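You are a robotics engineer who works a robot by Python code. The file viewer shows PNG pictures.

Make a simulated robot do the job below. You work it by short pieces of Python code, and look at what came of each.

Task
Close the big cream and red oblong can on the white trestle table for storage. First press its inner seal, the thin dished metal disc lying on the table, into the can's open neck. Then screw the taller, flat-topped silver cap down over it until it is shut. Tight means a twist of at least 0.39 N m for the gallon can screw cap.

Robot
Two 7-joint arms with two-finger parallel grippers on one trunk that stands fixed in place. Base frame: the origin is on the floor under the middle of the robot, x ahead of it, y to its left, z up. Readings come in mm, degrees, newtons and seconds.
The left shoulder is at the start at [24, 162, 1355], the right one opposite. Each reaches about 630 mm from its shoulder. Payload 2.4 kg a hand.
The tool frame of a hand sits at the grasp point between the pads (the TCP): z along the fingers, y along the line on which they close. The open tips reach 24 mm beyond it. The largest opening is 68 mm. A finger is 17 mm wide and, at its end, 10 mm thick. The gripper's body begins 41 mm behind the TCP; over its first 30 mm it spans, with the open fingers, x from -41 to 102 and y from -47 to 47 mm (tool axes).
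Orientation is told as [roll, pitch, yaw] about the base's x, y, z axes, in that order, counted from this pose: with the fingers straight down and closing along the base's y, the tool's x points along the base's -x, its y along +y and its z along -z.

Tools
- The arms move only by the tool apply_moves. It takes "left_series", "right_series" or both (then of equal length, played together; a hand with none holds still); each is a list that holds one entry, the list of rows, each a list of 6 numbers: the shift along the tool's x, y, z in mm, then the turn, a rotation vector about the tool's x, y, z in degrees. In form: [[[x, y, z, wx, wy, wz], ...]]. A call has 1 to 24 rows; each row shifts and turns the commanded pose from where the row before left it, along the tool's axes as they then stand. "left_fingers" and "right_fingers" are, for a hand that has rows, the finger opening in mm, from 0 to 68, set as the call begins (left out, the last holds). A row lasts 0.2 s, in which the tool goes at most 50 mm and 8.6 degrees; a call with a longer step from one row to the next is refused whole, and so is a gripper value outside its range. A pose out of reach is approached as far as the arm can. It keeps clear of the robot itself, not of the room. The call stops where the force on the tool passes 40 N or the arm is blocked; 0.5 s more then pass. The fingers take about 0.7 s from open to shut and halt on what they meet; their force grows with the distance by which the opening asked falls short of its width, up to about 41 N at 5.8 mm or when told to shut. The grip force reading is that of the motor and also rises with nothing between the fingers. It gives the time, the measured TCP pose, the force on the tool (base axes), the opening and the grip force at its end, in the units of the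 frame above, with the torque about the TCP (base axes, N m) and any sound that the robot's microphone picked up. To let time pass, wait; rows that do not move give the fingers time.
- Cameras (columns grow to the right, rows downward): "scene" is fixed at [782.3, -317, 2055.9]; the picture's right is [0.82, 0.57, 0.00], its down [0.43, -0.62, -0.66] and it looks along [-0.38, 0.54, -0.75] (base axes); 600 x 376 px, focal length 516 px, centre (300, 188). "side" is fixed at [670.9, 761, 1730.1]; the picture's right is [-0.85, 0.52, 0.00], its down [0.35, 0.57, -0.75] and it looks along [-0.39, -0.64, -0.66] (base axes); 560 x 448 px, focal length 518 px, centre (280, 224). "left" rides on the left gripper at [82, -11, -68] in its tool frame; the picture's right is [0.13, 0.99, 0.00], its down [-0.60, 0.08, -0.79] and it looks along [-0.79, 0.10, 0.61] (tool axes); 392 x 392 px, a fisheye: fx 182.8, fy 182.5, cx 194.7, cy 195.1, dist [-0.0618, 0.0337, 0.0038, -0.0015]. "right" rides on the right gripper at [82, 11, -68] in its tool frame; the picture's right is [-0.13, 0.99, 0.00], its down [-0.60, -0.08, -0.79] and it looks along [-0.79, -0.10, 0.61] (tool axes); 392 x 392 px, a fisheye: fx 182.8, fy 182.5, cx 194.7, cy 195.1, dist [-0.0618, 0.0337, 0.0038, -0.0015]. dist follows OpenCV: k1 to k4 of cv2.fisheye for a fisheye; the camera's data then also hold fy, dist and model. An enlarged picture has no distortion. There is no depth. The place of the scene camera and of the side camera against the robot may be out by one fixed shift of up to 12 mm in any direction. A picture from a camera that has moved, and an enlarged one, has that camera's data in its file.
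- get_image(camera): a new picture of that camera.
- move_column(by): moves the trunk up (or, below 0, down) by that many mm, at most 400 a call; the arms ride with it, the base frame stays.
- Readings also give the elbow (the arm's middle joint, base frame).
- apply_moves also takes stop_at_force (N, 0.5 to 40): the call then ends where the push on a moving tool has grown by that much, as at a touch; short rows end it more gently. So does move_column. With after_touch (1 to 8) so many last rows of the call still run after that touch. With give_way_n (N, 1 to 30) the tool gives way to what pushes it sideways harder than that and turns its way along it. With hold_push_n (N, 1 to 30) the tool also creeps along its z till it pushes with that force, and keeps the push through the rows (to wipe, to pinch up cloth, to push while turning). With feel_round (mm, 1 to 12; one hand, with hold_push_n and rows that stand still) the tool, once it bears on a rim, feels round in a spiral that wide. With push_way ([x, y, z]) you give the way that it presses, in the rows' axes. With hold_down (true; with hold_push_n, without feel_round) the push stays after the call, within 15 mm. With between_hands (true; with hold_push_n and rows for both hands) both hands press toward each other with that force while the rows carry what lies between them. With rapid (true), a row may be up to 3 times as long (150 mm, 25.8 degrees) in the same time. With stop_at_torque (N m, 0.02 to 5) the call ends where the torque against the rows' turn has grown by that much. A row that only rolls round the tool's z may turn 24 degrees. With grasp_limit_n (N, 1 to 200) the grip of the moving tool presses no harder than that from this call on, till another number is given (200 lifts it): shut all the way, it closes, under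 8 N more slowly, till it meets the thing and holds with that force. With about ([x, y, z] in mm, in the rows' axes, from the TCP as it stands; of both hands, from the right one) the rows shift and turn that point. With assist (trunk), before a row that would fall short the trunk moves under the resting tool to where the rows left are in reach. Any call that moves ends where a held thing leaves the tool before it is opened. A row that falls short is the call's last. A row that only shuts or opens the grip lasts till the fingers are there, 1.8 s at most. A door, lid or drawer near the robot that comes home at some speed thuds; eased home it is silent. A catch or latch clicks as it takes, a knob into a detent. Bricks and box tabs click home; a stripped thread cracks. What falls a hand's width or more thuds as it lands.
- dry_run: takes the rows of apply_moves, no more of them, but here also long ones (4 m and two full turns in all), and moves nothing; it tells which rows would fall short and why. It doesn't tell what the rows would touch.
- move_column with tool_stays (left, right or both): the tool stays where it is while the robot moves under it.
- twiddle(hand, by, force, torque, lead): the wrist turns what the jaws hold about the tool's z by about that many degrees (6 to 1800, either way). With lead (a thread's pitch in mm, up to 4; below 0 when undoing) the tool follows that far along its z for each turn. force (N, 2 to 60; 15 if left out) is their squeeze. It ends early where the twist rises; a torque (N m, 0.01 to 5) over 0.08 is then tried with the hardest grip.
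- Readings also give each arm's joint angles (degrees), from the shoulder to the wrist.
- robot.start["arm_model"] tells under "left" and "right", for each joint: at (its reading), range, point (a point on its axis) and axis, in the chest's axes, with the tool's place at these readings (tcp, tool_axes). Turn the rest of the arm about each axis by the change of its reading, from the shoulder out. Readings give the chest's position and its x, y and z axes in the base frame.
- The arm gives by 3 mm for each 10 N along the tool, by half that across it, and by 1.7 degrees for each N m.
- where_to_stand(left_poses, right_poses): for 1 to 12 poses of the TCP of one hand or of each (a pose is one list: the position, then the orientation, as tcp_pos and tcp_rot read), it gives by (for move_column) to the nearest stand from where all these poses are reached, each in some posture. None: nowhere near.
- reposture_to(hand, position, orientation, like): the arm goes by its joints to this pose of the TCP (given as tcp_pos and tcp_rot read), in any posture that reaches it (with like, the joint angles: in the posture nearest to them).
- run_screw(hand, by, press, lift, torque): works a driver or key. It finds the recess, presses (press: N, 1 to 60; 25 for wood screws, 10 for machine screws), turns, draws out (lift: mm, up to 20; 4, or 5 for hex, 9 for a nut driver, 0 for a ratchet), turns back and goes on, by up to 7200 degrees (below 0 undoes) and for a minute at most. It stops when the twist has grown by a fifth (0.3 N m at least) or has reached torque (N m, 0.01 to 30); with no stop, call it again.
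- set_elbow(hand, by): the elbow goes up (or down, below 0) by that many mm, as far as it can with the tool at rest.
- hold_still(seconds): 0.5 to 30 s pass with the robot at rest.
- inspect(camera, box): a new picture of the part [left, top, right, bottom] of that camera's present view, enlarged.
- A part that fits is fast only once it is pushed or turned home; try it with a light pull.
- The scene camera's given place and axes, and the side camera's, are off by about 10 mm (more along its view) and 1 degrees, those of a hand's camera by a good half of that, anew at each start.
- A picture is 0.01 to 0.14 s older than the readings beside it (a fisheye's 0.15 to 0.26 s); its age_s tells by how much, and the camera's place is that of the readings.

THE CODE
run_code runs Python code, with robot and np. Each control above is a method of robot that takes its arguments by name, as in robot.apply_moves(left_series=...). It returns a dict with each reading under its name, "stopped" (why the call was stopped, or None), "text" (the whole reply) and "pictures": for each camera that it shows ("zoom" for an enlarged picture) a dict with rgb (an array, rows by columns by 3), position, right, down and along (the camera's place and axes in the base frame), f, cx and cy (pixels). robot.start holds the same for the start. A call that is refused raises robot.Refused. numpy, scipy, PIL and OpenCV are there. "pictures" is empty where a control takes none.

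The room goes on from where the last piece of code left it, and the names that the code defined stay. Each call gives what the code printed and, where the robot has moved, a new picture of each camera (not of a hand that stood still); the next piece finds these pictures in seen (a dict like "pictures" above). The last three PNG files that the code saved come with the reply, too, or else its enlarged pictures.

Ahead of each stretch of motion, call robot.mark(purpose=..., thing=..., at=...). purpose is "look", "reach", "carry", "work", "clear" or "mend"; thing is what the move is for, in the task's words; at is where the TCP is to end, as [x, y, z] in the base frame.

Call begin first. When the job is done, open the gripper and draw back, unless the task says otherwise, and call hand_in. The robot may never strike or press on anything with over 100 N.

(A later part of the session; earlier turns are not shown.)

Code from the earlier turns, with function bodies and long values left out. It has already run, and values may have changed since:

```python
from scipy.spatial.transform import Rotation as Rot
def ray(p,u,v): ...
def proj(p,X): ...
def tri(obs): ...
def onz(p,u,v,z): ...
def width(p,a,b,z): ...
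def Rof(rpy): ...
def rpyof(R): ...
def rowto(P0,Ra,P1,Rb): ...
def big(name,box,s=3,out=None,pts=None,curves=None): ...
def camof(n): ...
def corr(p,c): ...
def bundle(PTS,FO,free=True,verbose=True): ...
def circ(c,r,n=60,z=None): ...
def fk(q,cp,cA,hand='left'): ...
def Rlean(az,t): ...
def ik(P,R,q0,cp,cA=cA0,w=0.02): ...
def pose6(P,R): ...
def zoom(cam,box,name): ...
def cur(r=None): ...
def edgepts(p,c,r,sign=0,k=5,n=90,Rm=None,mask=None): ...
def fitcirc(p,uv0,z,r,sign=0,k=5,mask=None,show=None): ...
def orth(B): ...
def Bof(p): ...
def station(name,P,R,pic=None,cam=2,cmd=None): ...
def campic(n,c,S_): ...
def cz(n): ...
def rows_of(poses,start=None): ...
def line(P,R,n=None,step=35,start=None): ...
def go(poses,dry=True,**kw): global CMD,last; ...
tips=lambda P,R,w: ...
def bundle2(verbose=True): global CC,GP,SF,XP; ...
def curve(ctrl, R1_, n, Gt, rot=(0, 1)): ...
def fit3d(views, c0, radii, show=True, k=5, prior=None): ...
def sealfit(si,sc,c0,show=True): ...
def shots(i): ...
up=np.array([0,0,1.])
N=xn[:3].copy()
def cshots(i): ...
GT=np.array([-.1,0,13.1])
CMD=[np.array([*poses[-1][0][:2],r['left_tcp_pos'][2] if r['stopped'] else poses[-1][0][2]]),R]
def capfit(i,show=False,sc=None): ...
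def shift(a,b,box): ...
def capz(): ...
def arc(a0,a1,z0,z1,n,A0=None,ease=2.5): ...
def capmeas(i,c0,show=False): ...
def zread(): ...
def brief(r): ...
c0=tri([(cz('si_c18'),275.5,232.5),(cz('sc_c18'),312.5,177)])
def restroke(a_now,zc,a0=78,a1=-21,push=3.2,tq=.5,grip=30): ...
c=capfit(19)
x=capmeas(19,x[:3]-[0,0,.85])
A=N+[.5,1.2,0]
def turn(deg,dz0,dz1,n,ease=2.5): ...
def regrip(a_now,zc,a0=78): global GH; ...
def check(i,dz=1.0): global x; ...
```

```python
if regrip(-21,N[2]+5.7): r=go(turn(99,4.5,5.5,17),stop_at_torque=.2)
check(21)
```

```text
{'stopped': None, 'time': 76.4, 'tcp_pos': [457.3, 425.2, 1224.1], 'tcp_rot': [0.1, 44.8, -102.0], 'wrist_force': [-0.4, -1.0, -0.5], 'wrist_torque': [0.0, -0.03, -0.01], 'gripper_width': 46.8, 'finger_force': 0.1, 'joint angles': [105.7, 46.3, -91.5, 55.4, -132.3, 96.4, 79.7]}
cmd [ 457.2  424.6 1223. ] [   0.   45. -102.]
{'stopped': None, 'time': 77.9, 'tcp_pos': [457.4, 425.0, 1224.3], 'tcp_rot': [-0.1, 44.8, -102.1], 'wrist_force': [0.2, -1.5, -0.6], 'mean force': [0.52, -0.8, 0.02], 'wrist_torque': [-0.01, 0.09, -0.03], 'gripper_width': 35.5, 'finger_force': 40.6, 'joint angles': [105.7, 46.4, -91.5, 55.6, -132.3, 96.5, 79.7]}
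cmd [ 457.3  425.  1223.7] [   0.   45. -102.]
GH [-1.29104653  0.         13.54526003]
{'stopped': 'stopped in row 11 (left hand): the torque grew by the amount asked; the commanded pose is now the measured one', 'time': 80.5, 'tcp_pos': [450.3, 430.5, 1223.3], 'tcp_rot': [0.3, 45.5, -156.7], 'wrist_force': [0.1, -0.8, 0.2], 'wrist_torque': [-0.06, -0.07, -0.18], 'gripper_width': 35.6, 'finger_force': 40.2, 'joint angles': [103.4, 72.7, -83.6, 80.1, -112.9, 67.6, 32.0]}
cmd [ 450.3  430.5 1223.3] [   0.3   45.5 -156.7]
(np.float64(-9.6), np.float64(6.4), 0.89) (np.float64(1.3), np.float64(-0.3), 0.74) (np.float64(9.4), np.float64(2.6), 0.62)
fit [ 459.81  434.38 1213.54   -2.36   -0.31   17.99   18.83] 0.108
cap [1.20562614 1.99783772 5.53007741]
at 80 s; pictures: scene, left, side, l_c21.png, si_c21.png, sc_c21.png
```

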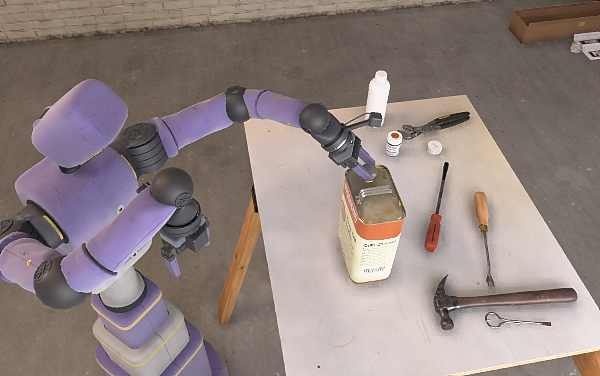

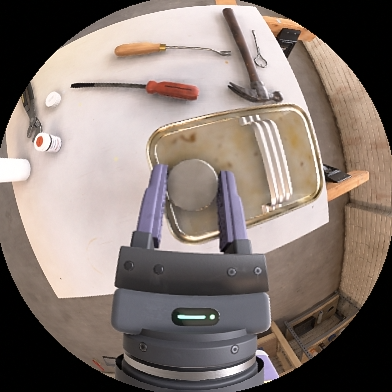

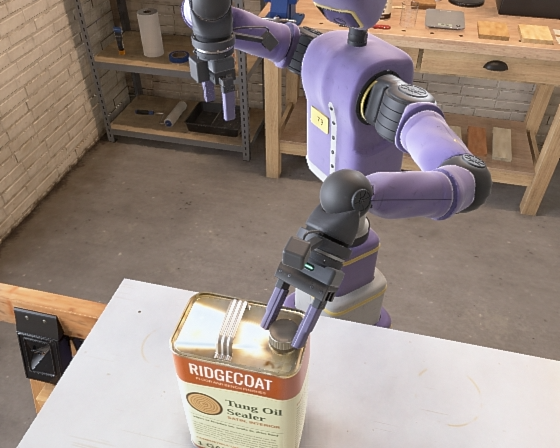

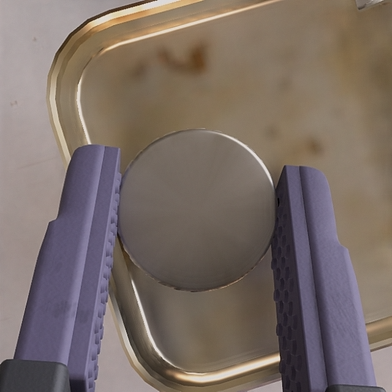

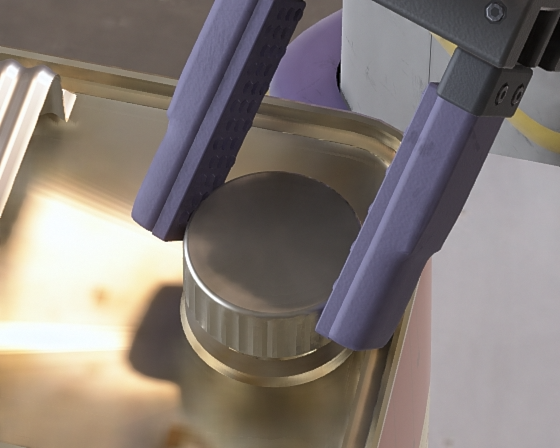

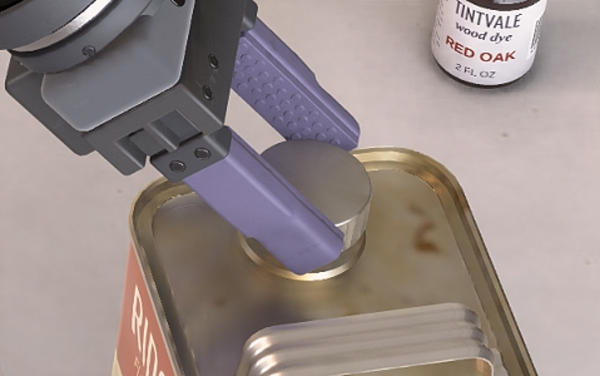

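```python
a=23.3;e=np.array([np.cos(np.radians(a)),np.sin(np.radians(a)),0])
P0=CMD[0].copy();R=CMD[1];dn=-up+.2*e
GH=R.T@(np.array([x[0],x[1]-.4,x[2]])-P0);GH[1]=0;print(GH)
robot.mark(purpose='work',thing='silver cap',at=[float(v) for v in x[:3]-Rlean(8,45)@GT])
poses=[(P0+z*dn,R) for z in (1.5,4,6.5,8.5,9.5)]
keep=CMD;CMD=[poses[-1][0],R];poses+=turn(6,0,0,4,ease=1.5);CMD=keep
poses+=[poses[-1]]*2
r=go(poses,stop_at_torque=1.0)
def tz(r):
    P,R=cur(r);F=np.array(r.get('left_mean force',r['left_wrist_force']));return (np.array(r['left_wrist_torque'])-np.cross(R@GH,F)).round(2)
print('torque about cap',tz(r))
check(22,0)
```

```text
[ 0.12704475  0.         14.05791447]
{'stopped': None, 'time': 83.2, 'tcp_pos': [449.7, 430.9, 1222.3], 'tcp_rot': [0.1, 46.5, -161.2], 'wrist_force': [-2.4, -0.3, 23.1], 'mean force': [-2.53, 0.22, 23.59], 'wrist_torque': [0.1, -0.19, 0.47], 'gripper_width': 35.6, 'finger_force': 39.9, 'joint angles': [101.9, 73.2, -82.8, 77.8, -109.4, 63.9, 25.1]}
cmd [ 451.7  432.2 1213.8] [   0.3   45.5 -162.7]
torque about cap [-79.65 205.42 -10.  ]
(np.float64(0.2), np.float64(-0.2), 1.0) (np.float64(-0.3), np.float64(-0.4), 0.97) (np.float64(0.3), np.float64(-0.2), 0.99)
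fit [ 459.71  433.95 1213.32   -0.7    -0.4    18.06   18.88] 0.113
cap [1.0990003  1.56236108 5.31052418]
at 83 s; pictures: scene, left, side, l_c22.png, si_c22.png, sc_c22.png
```

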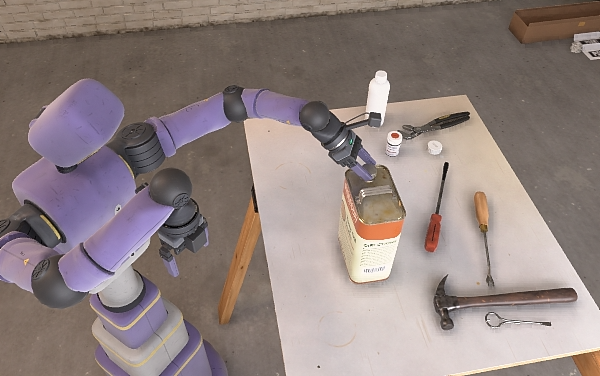

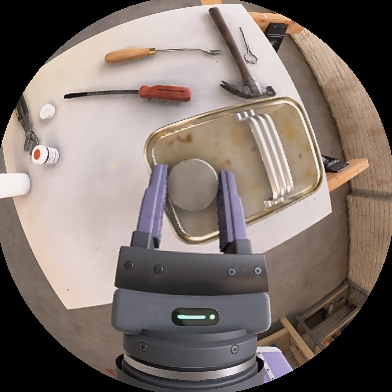

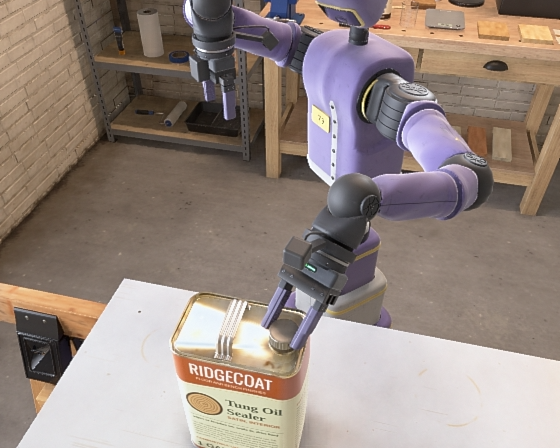

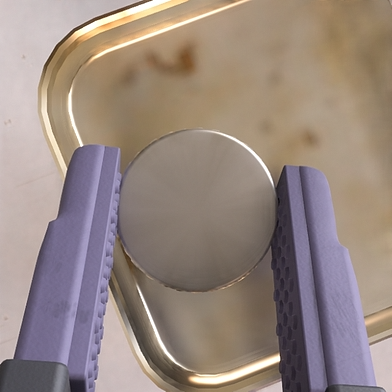

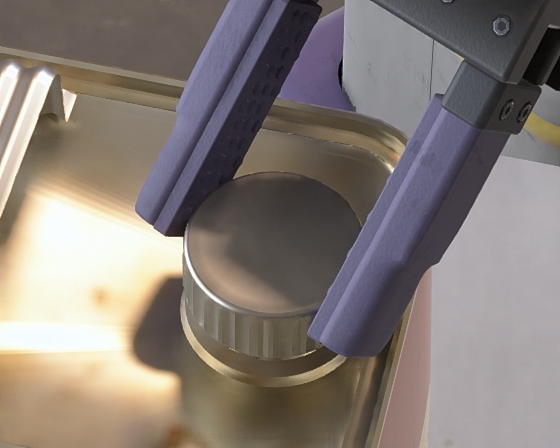

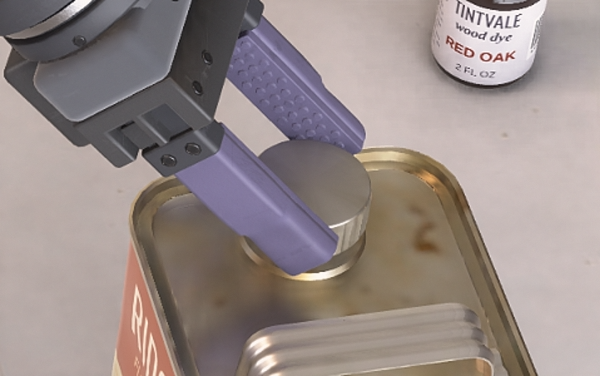

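```python
def tz(r):
    P,R=cur(r);F=np.array(r.get('left_mean force',r['left_wrist_force']));return (np.array(r['left_wrist_torque'])-np.cross(R@GH/1000,F)).round(2)
poses=turn(4,.5,1,4,ease=1.5);poses+=[poses[-1]]*2
r=go(poses,stop_at_torque=.6)
print('torque about cap',tz(r))
check(23,0)
```

```text
{'stopped': None, 'time': 84.5, 'tcp_pos': [450.3, 431.2, 1221.8], 'tcp_rot': [0.5, 46.7, -165.1], 'wrist_force': [0.4, 0.5, 23.4], 'mean force': [0.5, 0.54, 23.68], 'wrist_torque': [0.1, -0.29, 0.53], 'gripper_width': 35.6, 'finger_force': 40.8, 'joint angles': [101.3, 74.2, -82.0, 76.9, -105.2, 62.0, 18.7]}
cmd [ 451.5  432.9 1212.8] [   0.3   45.5 -166.7]
torque about cap [ 0.03 -0.05  0.53]
(np.float64(0.2), np.float64(-0.3), 1.0) (np.float64(-0.3), np.float64(-0.4), 0.99) (np.float64(-0.4), np.float64(0.2), 0.99)
fit [ 459.92  433.72 1213.06    0.42    0.26   18.23   18.65] 0.126
cap [1.30921893 1.33722243 5.05402431]
at 85 s; pictures: scene, left, side, l_c23.png, si_c23.png, sc_c23.png
```

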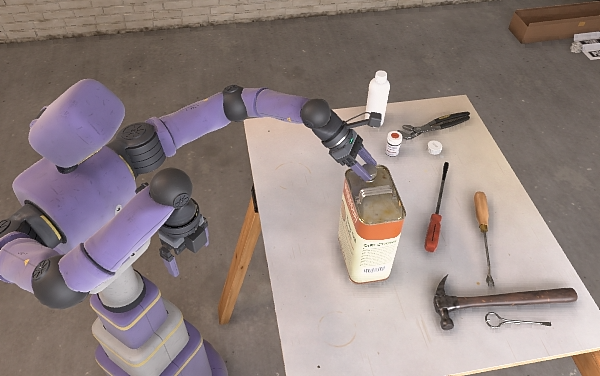

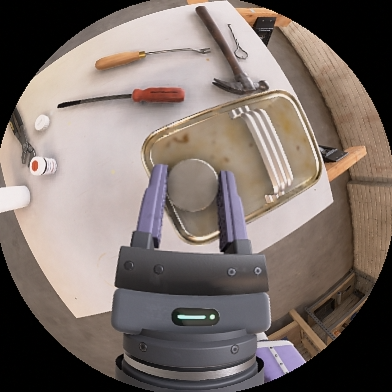

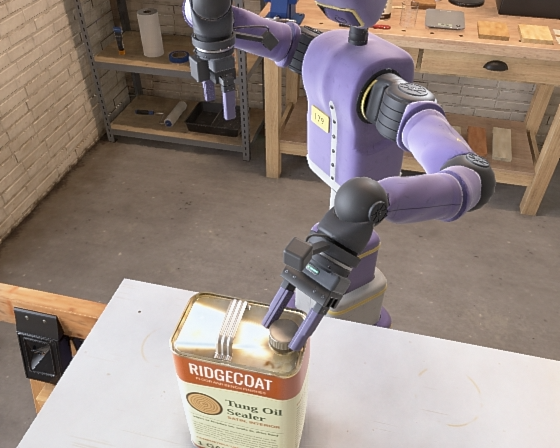

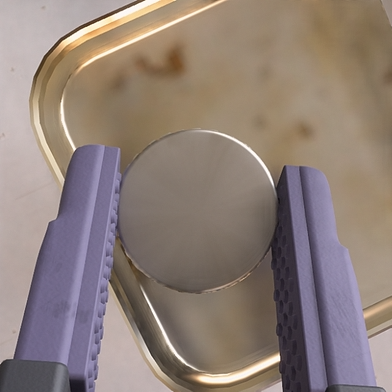

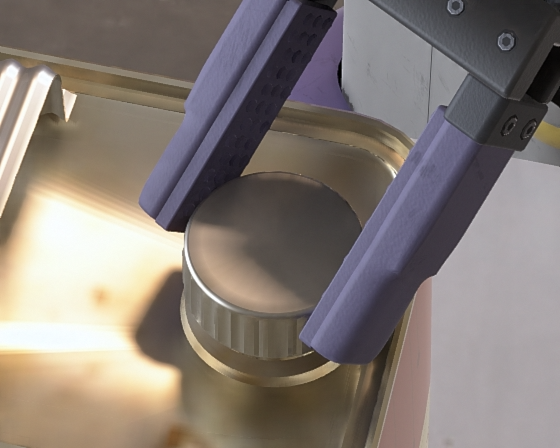

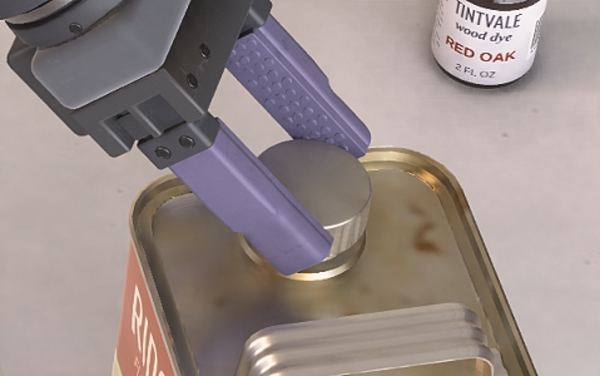

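```python
poses=turn(5,.3,.8,4,ease=1.5);poses+=[poses[-1]]*2
r=go(poses,stop_at_torque=.5)
print('torque about cap',tz(r))
check(24,0)
```

```text
{'stopped': None, 'time': 85.8, 'tcp_pos': [450.1, 433.4, 1222.0], 'tcp_rot': [0.4, 46.6, -170.1], 'wrist_force': [-0.8, 0.8, 22.2], 'mean force': [-0.8, 0.85, 22.27], 'wrist_torque': [0.09, -0.2, 0.6], 'gripper_width': 35.6, 'finger_force': 41.0, 'joint angles': [100.8, 74.2, -81.1, 74.3, -100.2, 61.1, 10.5]}
cmd [ 451.3  433.8 1212. ] [   0.3   45.5 -171.7]
torque about cap [0.04 0.02 0.59]
(np.float64(0.2), np.float64(-0.2), 1.0) (np.float64(0.3), np.float64(0.4), 0.99) (np.float64(-0.3), np.float64(0.2), 0.98)
fit [ 459.91  433.82 1212.94   -0.26    0.08   18.31   18.63] 0.118
cap [1.30720572 1.42973986 4.92716633]
at 86 s; pictures: scene, left, side, l_c24.png, si_c24.png, sc_c24.png
```

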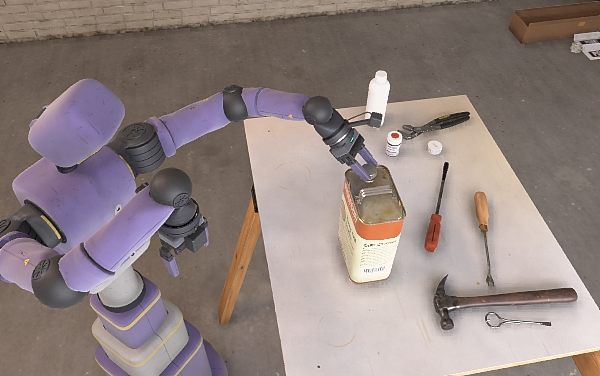

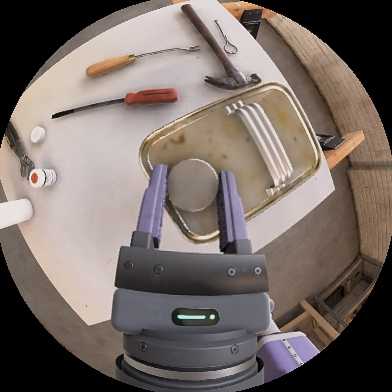

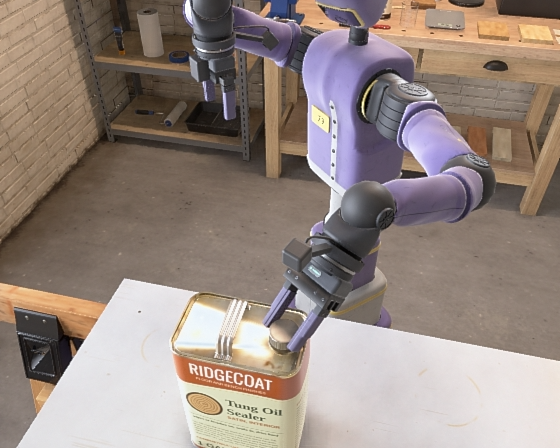

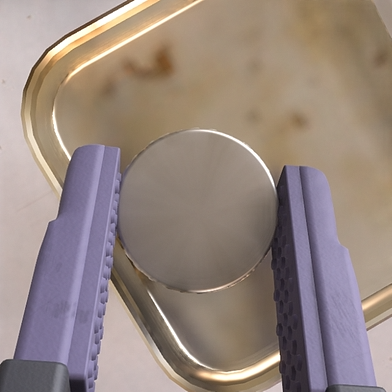

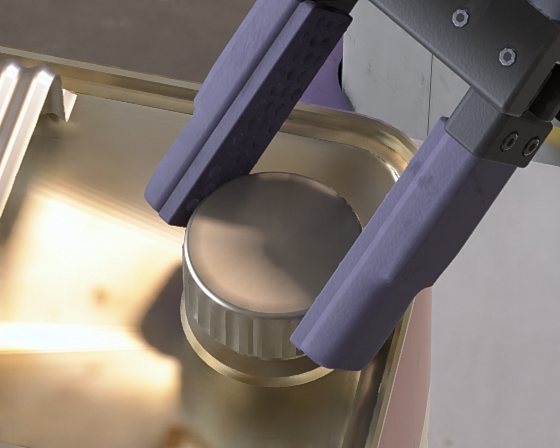

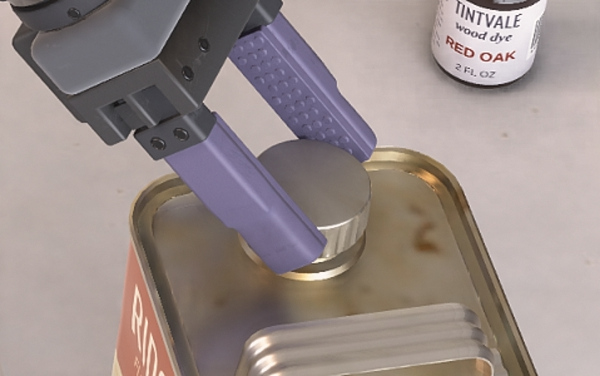

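```python
a=9;e=np.array([np.cos(np.radians(a)),np.sin(np.radians(a)),0])
P0=CMD[0].copy();R=CMD[1];Pu=P0+7.5*up-1.2*e
Pend=Pu+np.array([-95,-25,95.])
robot.mark(purpose='clear',thing='silver cap',at=[float(v) for v in Pend])
r=go(line(Pu,R,n=3))
r=go([(Pu+.7*up,R),(Pu+1.4*up,R)]+line(Pend,R,n=7,start=[Pu+1.4*up,R]),left_fingers=68)
cshots(25)
si,sc='si_c25','sc_c25';c0=x[:3].copy();a_=proj(cz(si),c0)[0];b_=proj(cz(sc),c0)[0]
xf=fit3d([(si,0,lambda u,v:v<a_[1]-12),(sc,0,lambda u,v:v<b_[1]-5),(sc,1,lambda u,v:v>b_[1]+38),(si,1,lambda u,v:v>a_[1]+60)],c0,[(18.3,-.5),(18.6,-13.5)],k=3.5,show=False)
print('cap',xf[:3]-N)
zoom('scene',[320,150,420,295],'sc_end');zoom('side',[160,275,330,410],'si_end')
```

```text
{'stopped': None, 'time': 86.8, 'tcp_pos': [450.4, 433.6, 1222.8], 'tcp_rot': [0.3, 45.8, -171.0], 'wrist_force': [-3.1, -0.4, 4.4], 'wrist_torque': [-0.01, -0.14, 0.11], 'gripper_width': 35.6, 'finger_force': 40.5, 'joint angles': [101.2, 73.9, -80.7, 73.4, -99.2, 62.3, 8.6]}
cmd [ 450.2  433.6 1219.5] [   0.3   45.5 -171.7]
{'stopped': None, 'time': 90.9, 'tcp_pos': [357.8, 408.5, 1315.3], 'tcp_rot': [-0.1, 45.7, -171.7], 'wrist_force': [0.5, -0.4, -0.1], 'wrist_torque': [0.01, 0.03, 0.01], 'gripper_width': 67.5, 'finger_force': 0.0, 'joint angles': [114.5, 84.1, -69.5, 94.0, -98.5, 88.5, 15.4]}
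cmd [ 355.2  408.6 1314.5] [   0.3   45.5 -171.7]
fit [ 460.65  434.31 1212.54    5.28    0.7    18.31   18.78] 0.095
cap [2.04207981 1.92801383 4.5319898 ]
at 91 s; pictures: scene, left, side, sc_c25.png, sc_end.png, si_end.png
```

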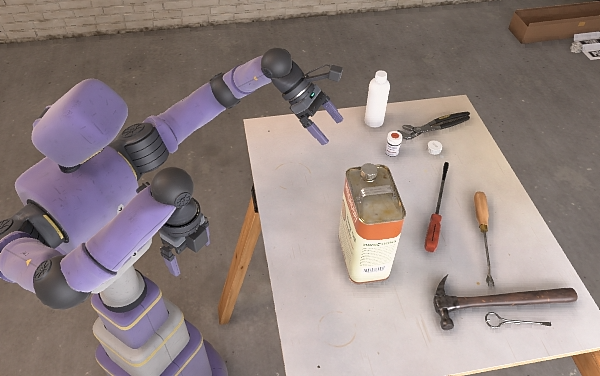

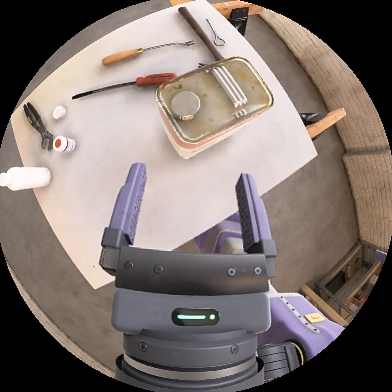

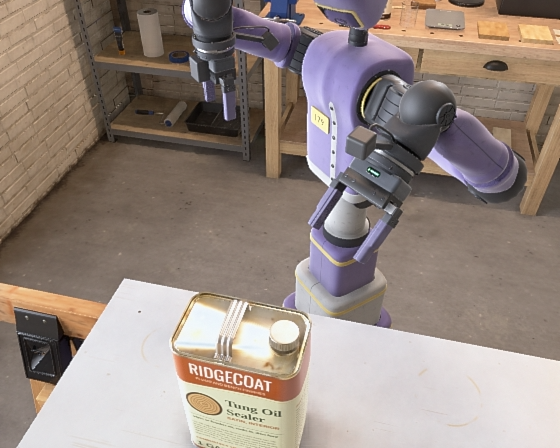

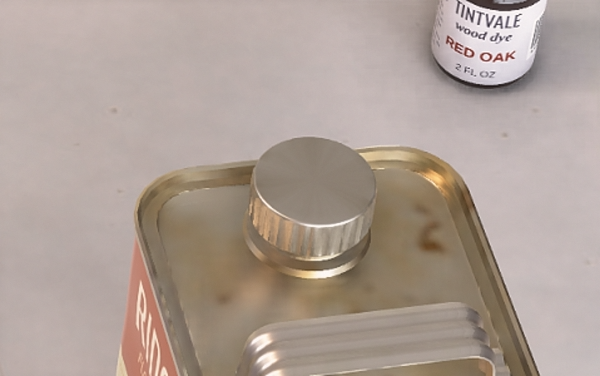

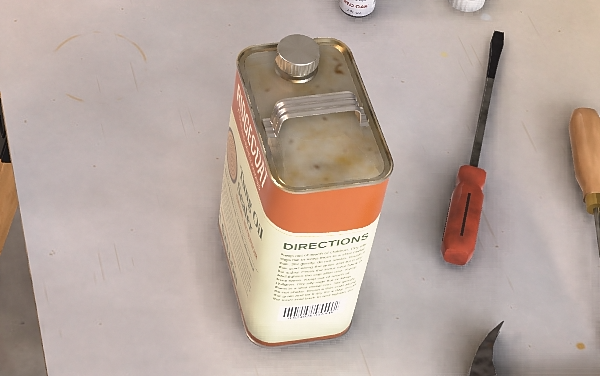

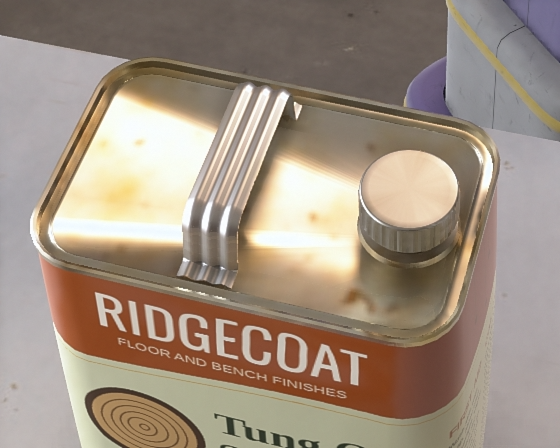

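```python
c0=tri([(cz('si_end'),410,188),(cz('sc_c25'),315.5,182)]);print(c0[0]-N,c0[1]);c0=c0[0]
a_=proj(cz(si),c0)[0];b_=proj(cz(sc),c0)[0]
xf=fit3d([(si,0,None),(sc,0,None),(sc,1,lambda u,v:v>b_[1]+45),(si,1,lambda u,v:v>a_[1]+70)],c0,[(18.1,-.3),(18.6,-13.5)],k=3.5,show=True)
print('cap',xf[:3]-N)
```

```text
[1.99375    2.91468291 4.59085298] [0.5, 0.5]
fit [ 460.67  435.41 1213.17    0.89    0.62   17.77   18.78] 0.117
cap [2.05879579 3.02408022 5.15744121]
at 91 s; pictures: g_si_c25.png, g_sc_c25.png
```

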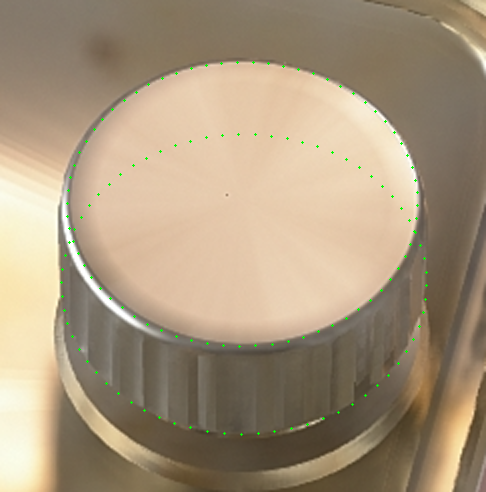

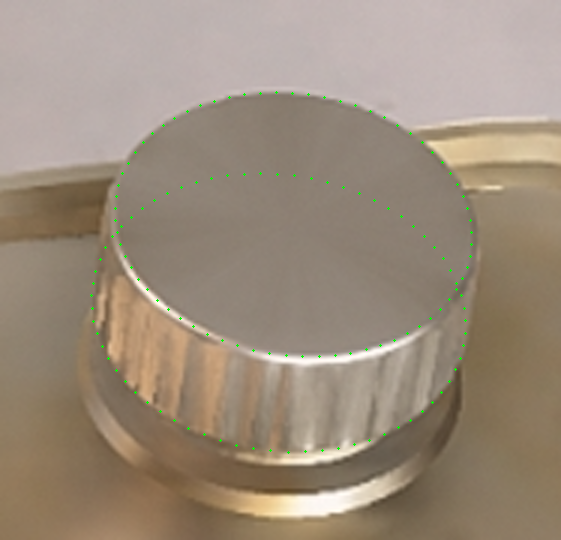

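Request:
hand_in()

```text
Handed in.
```

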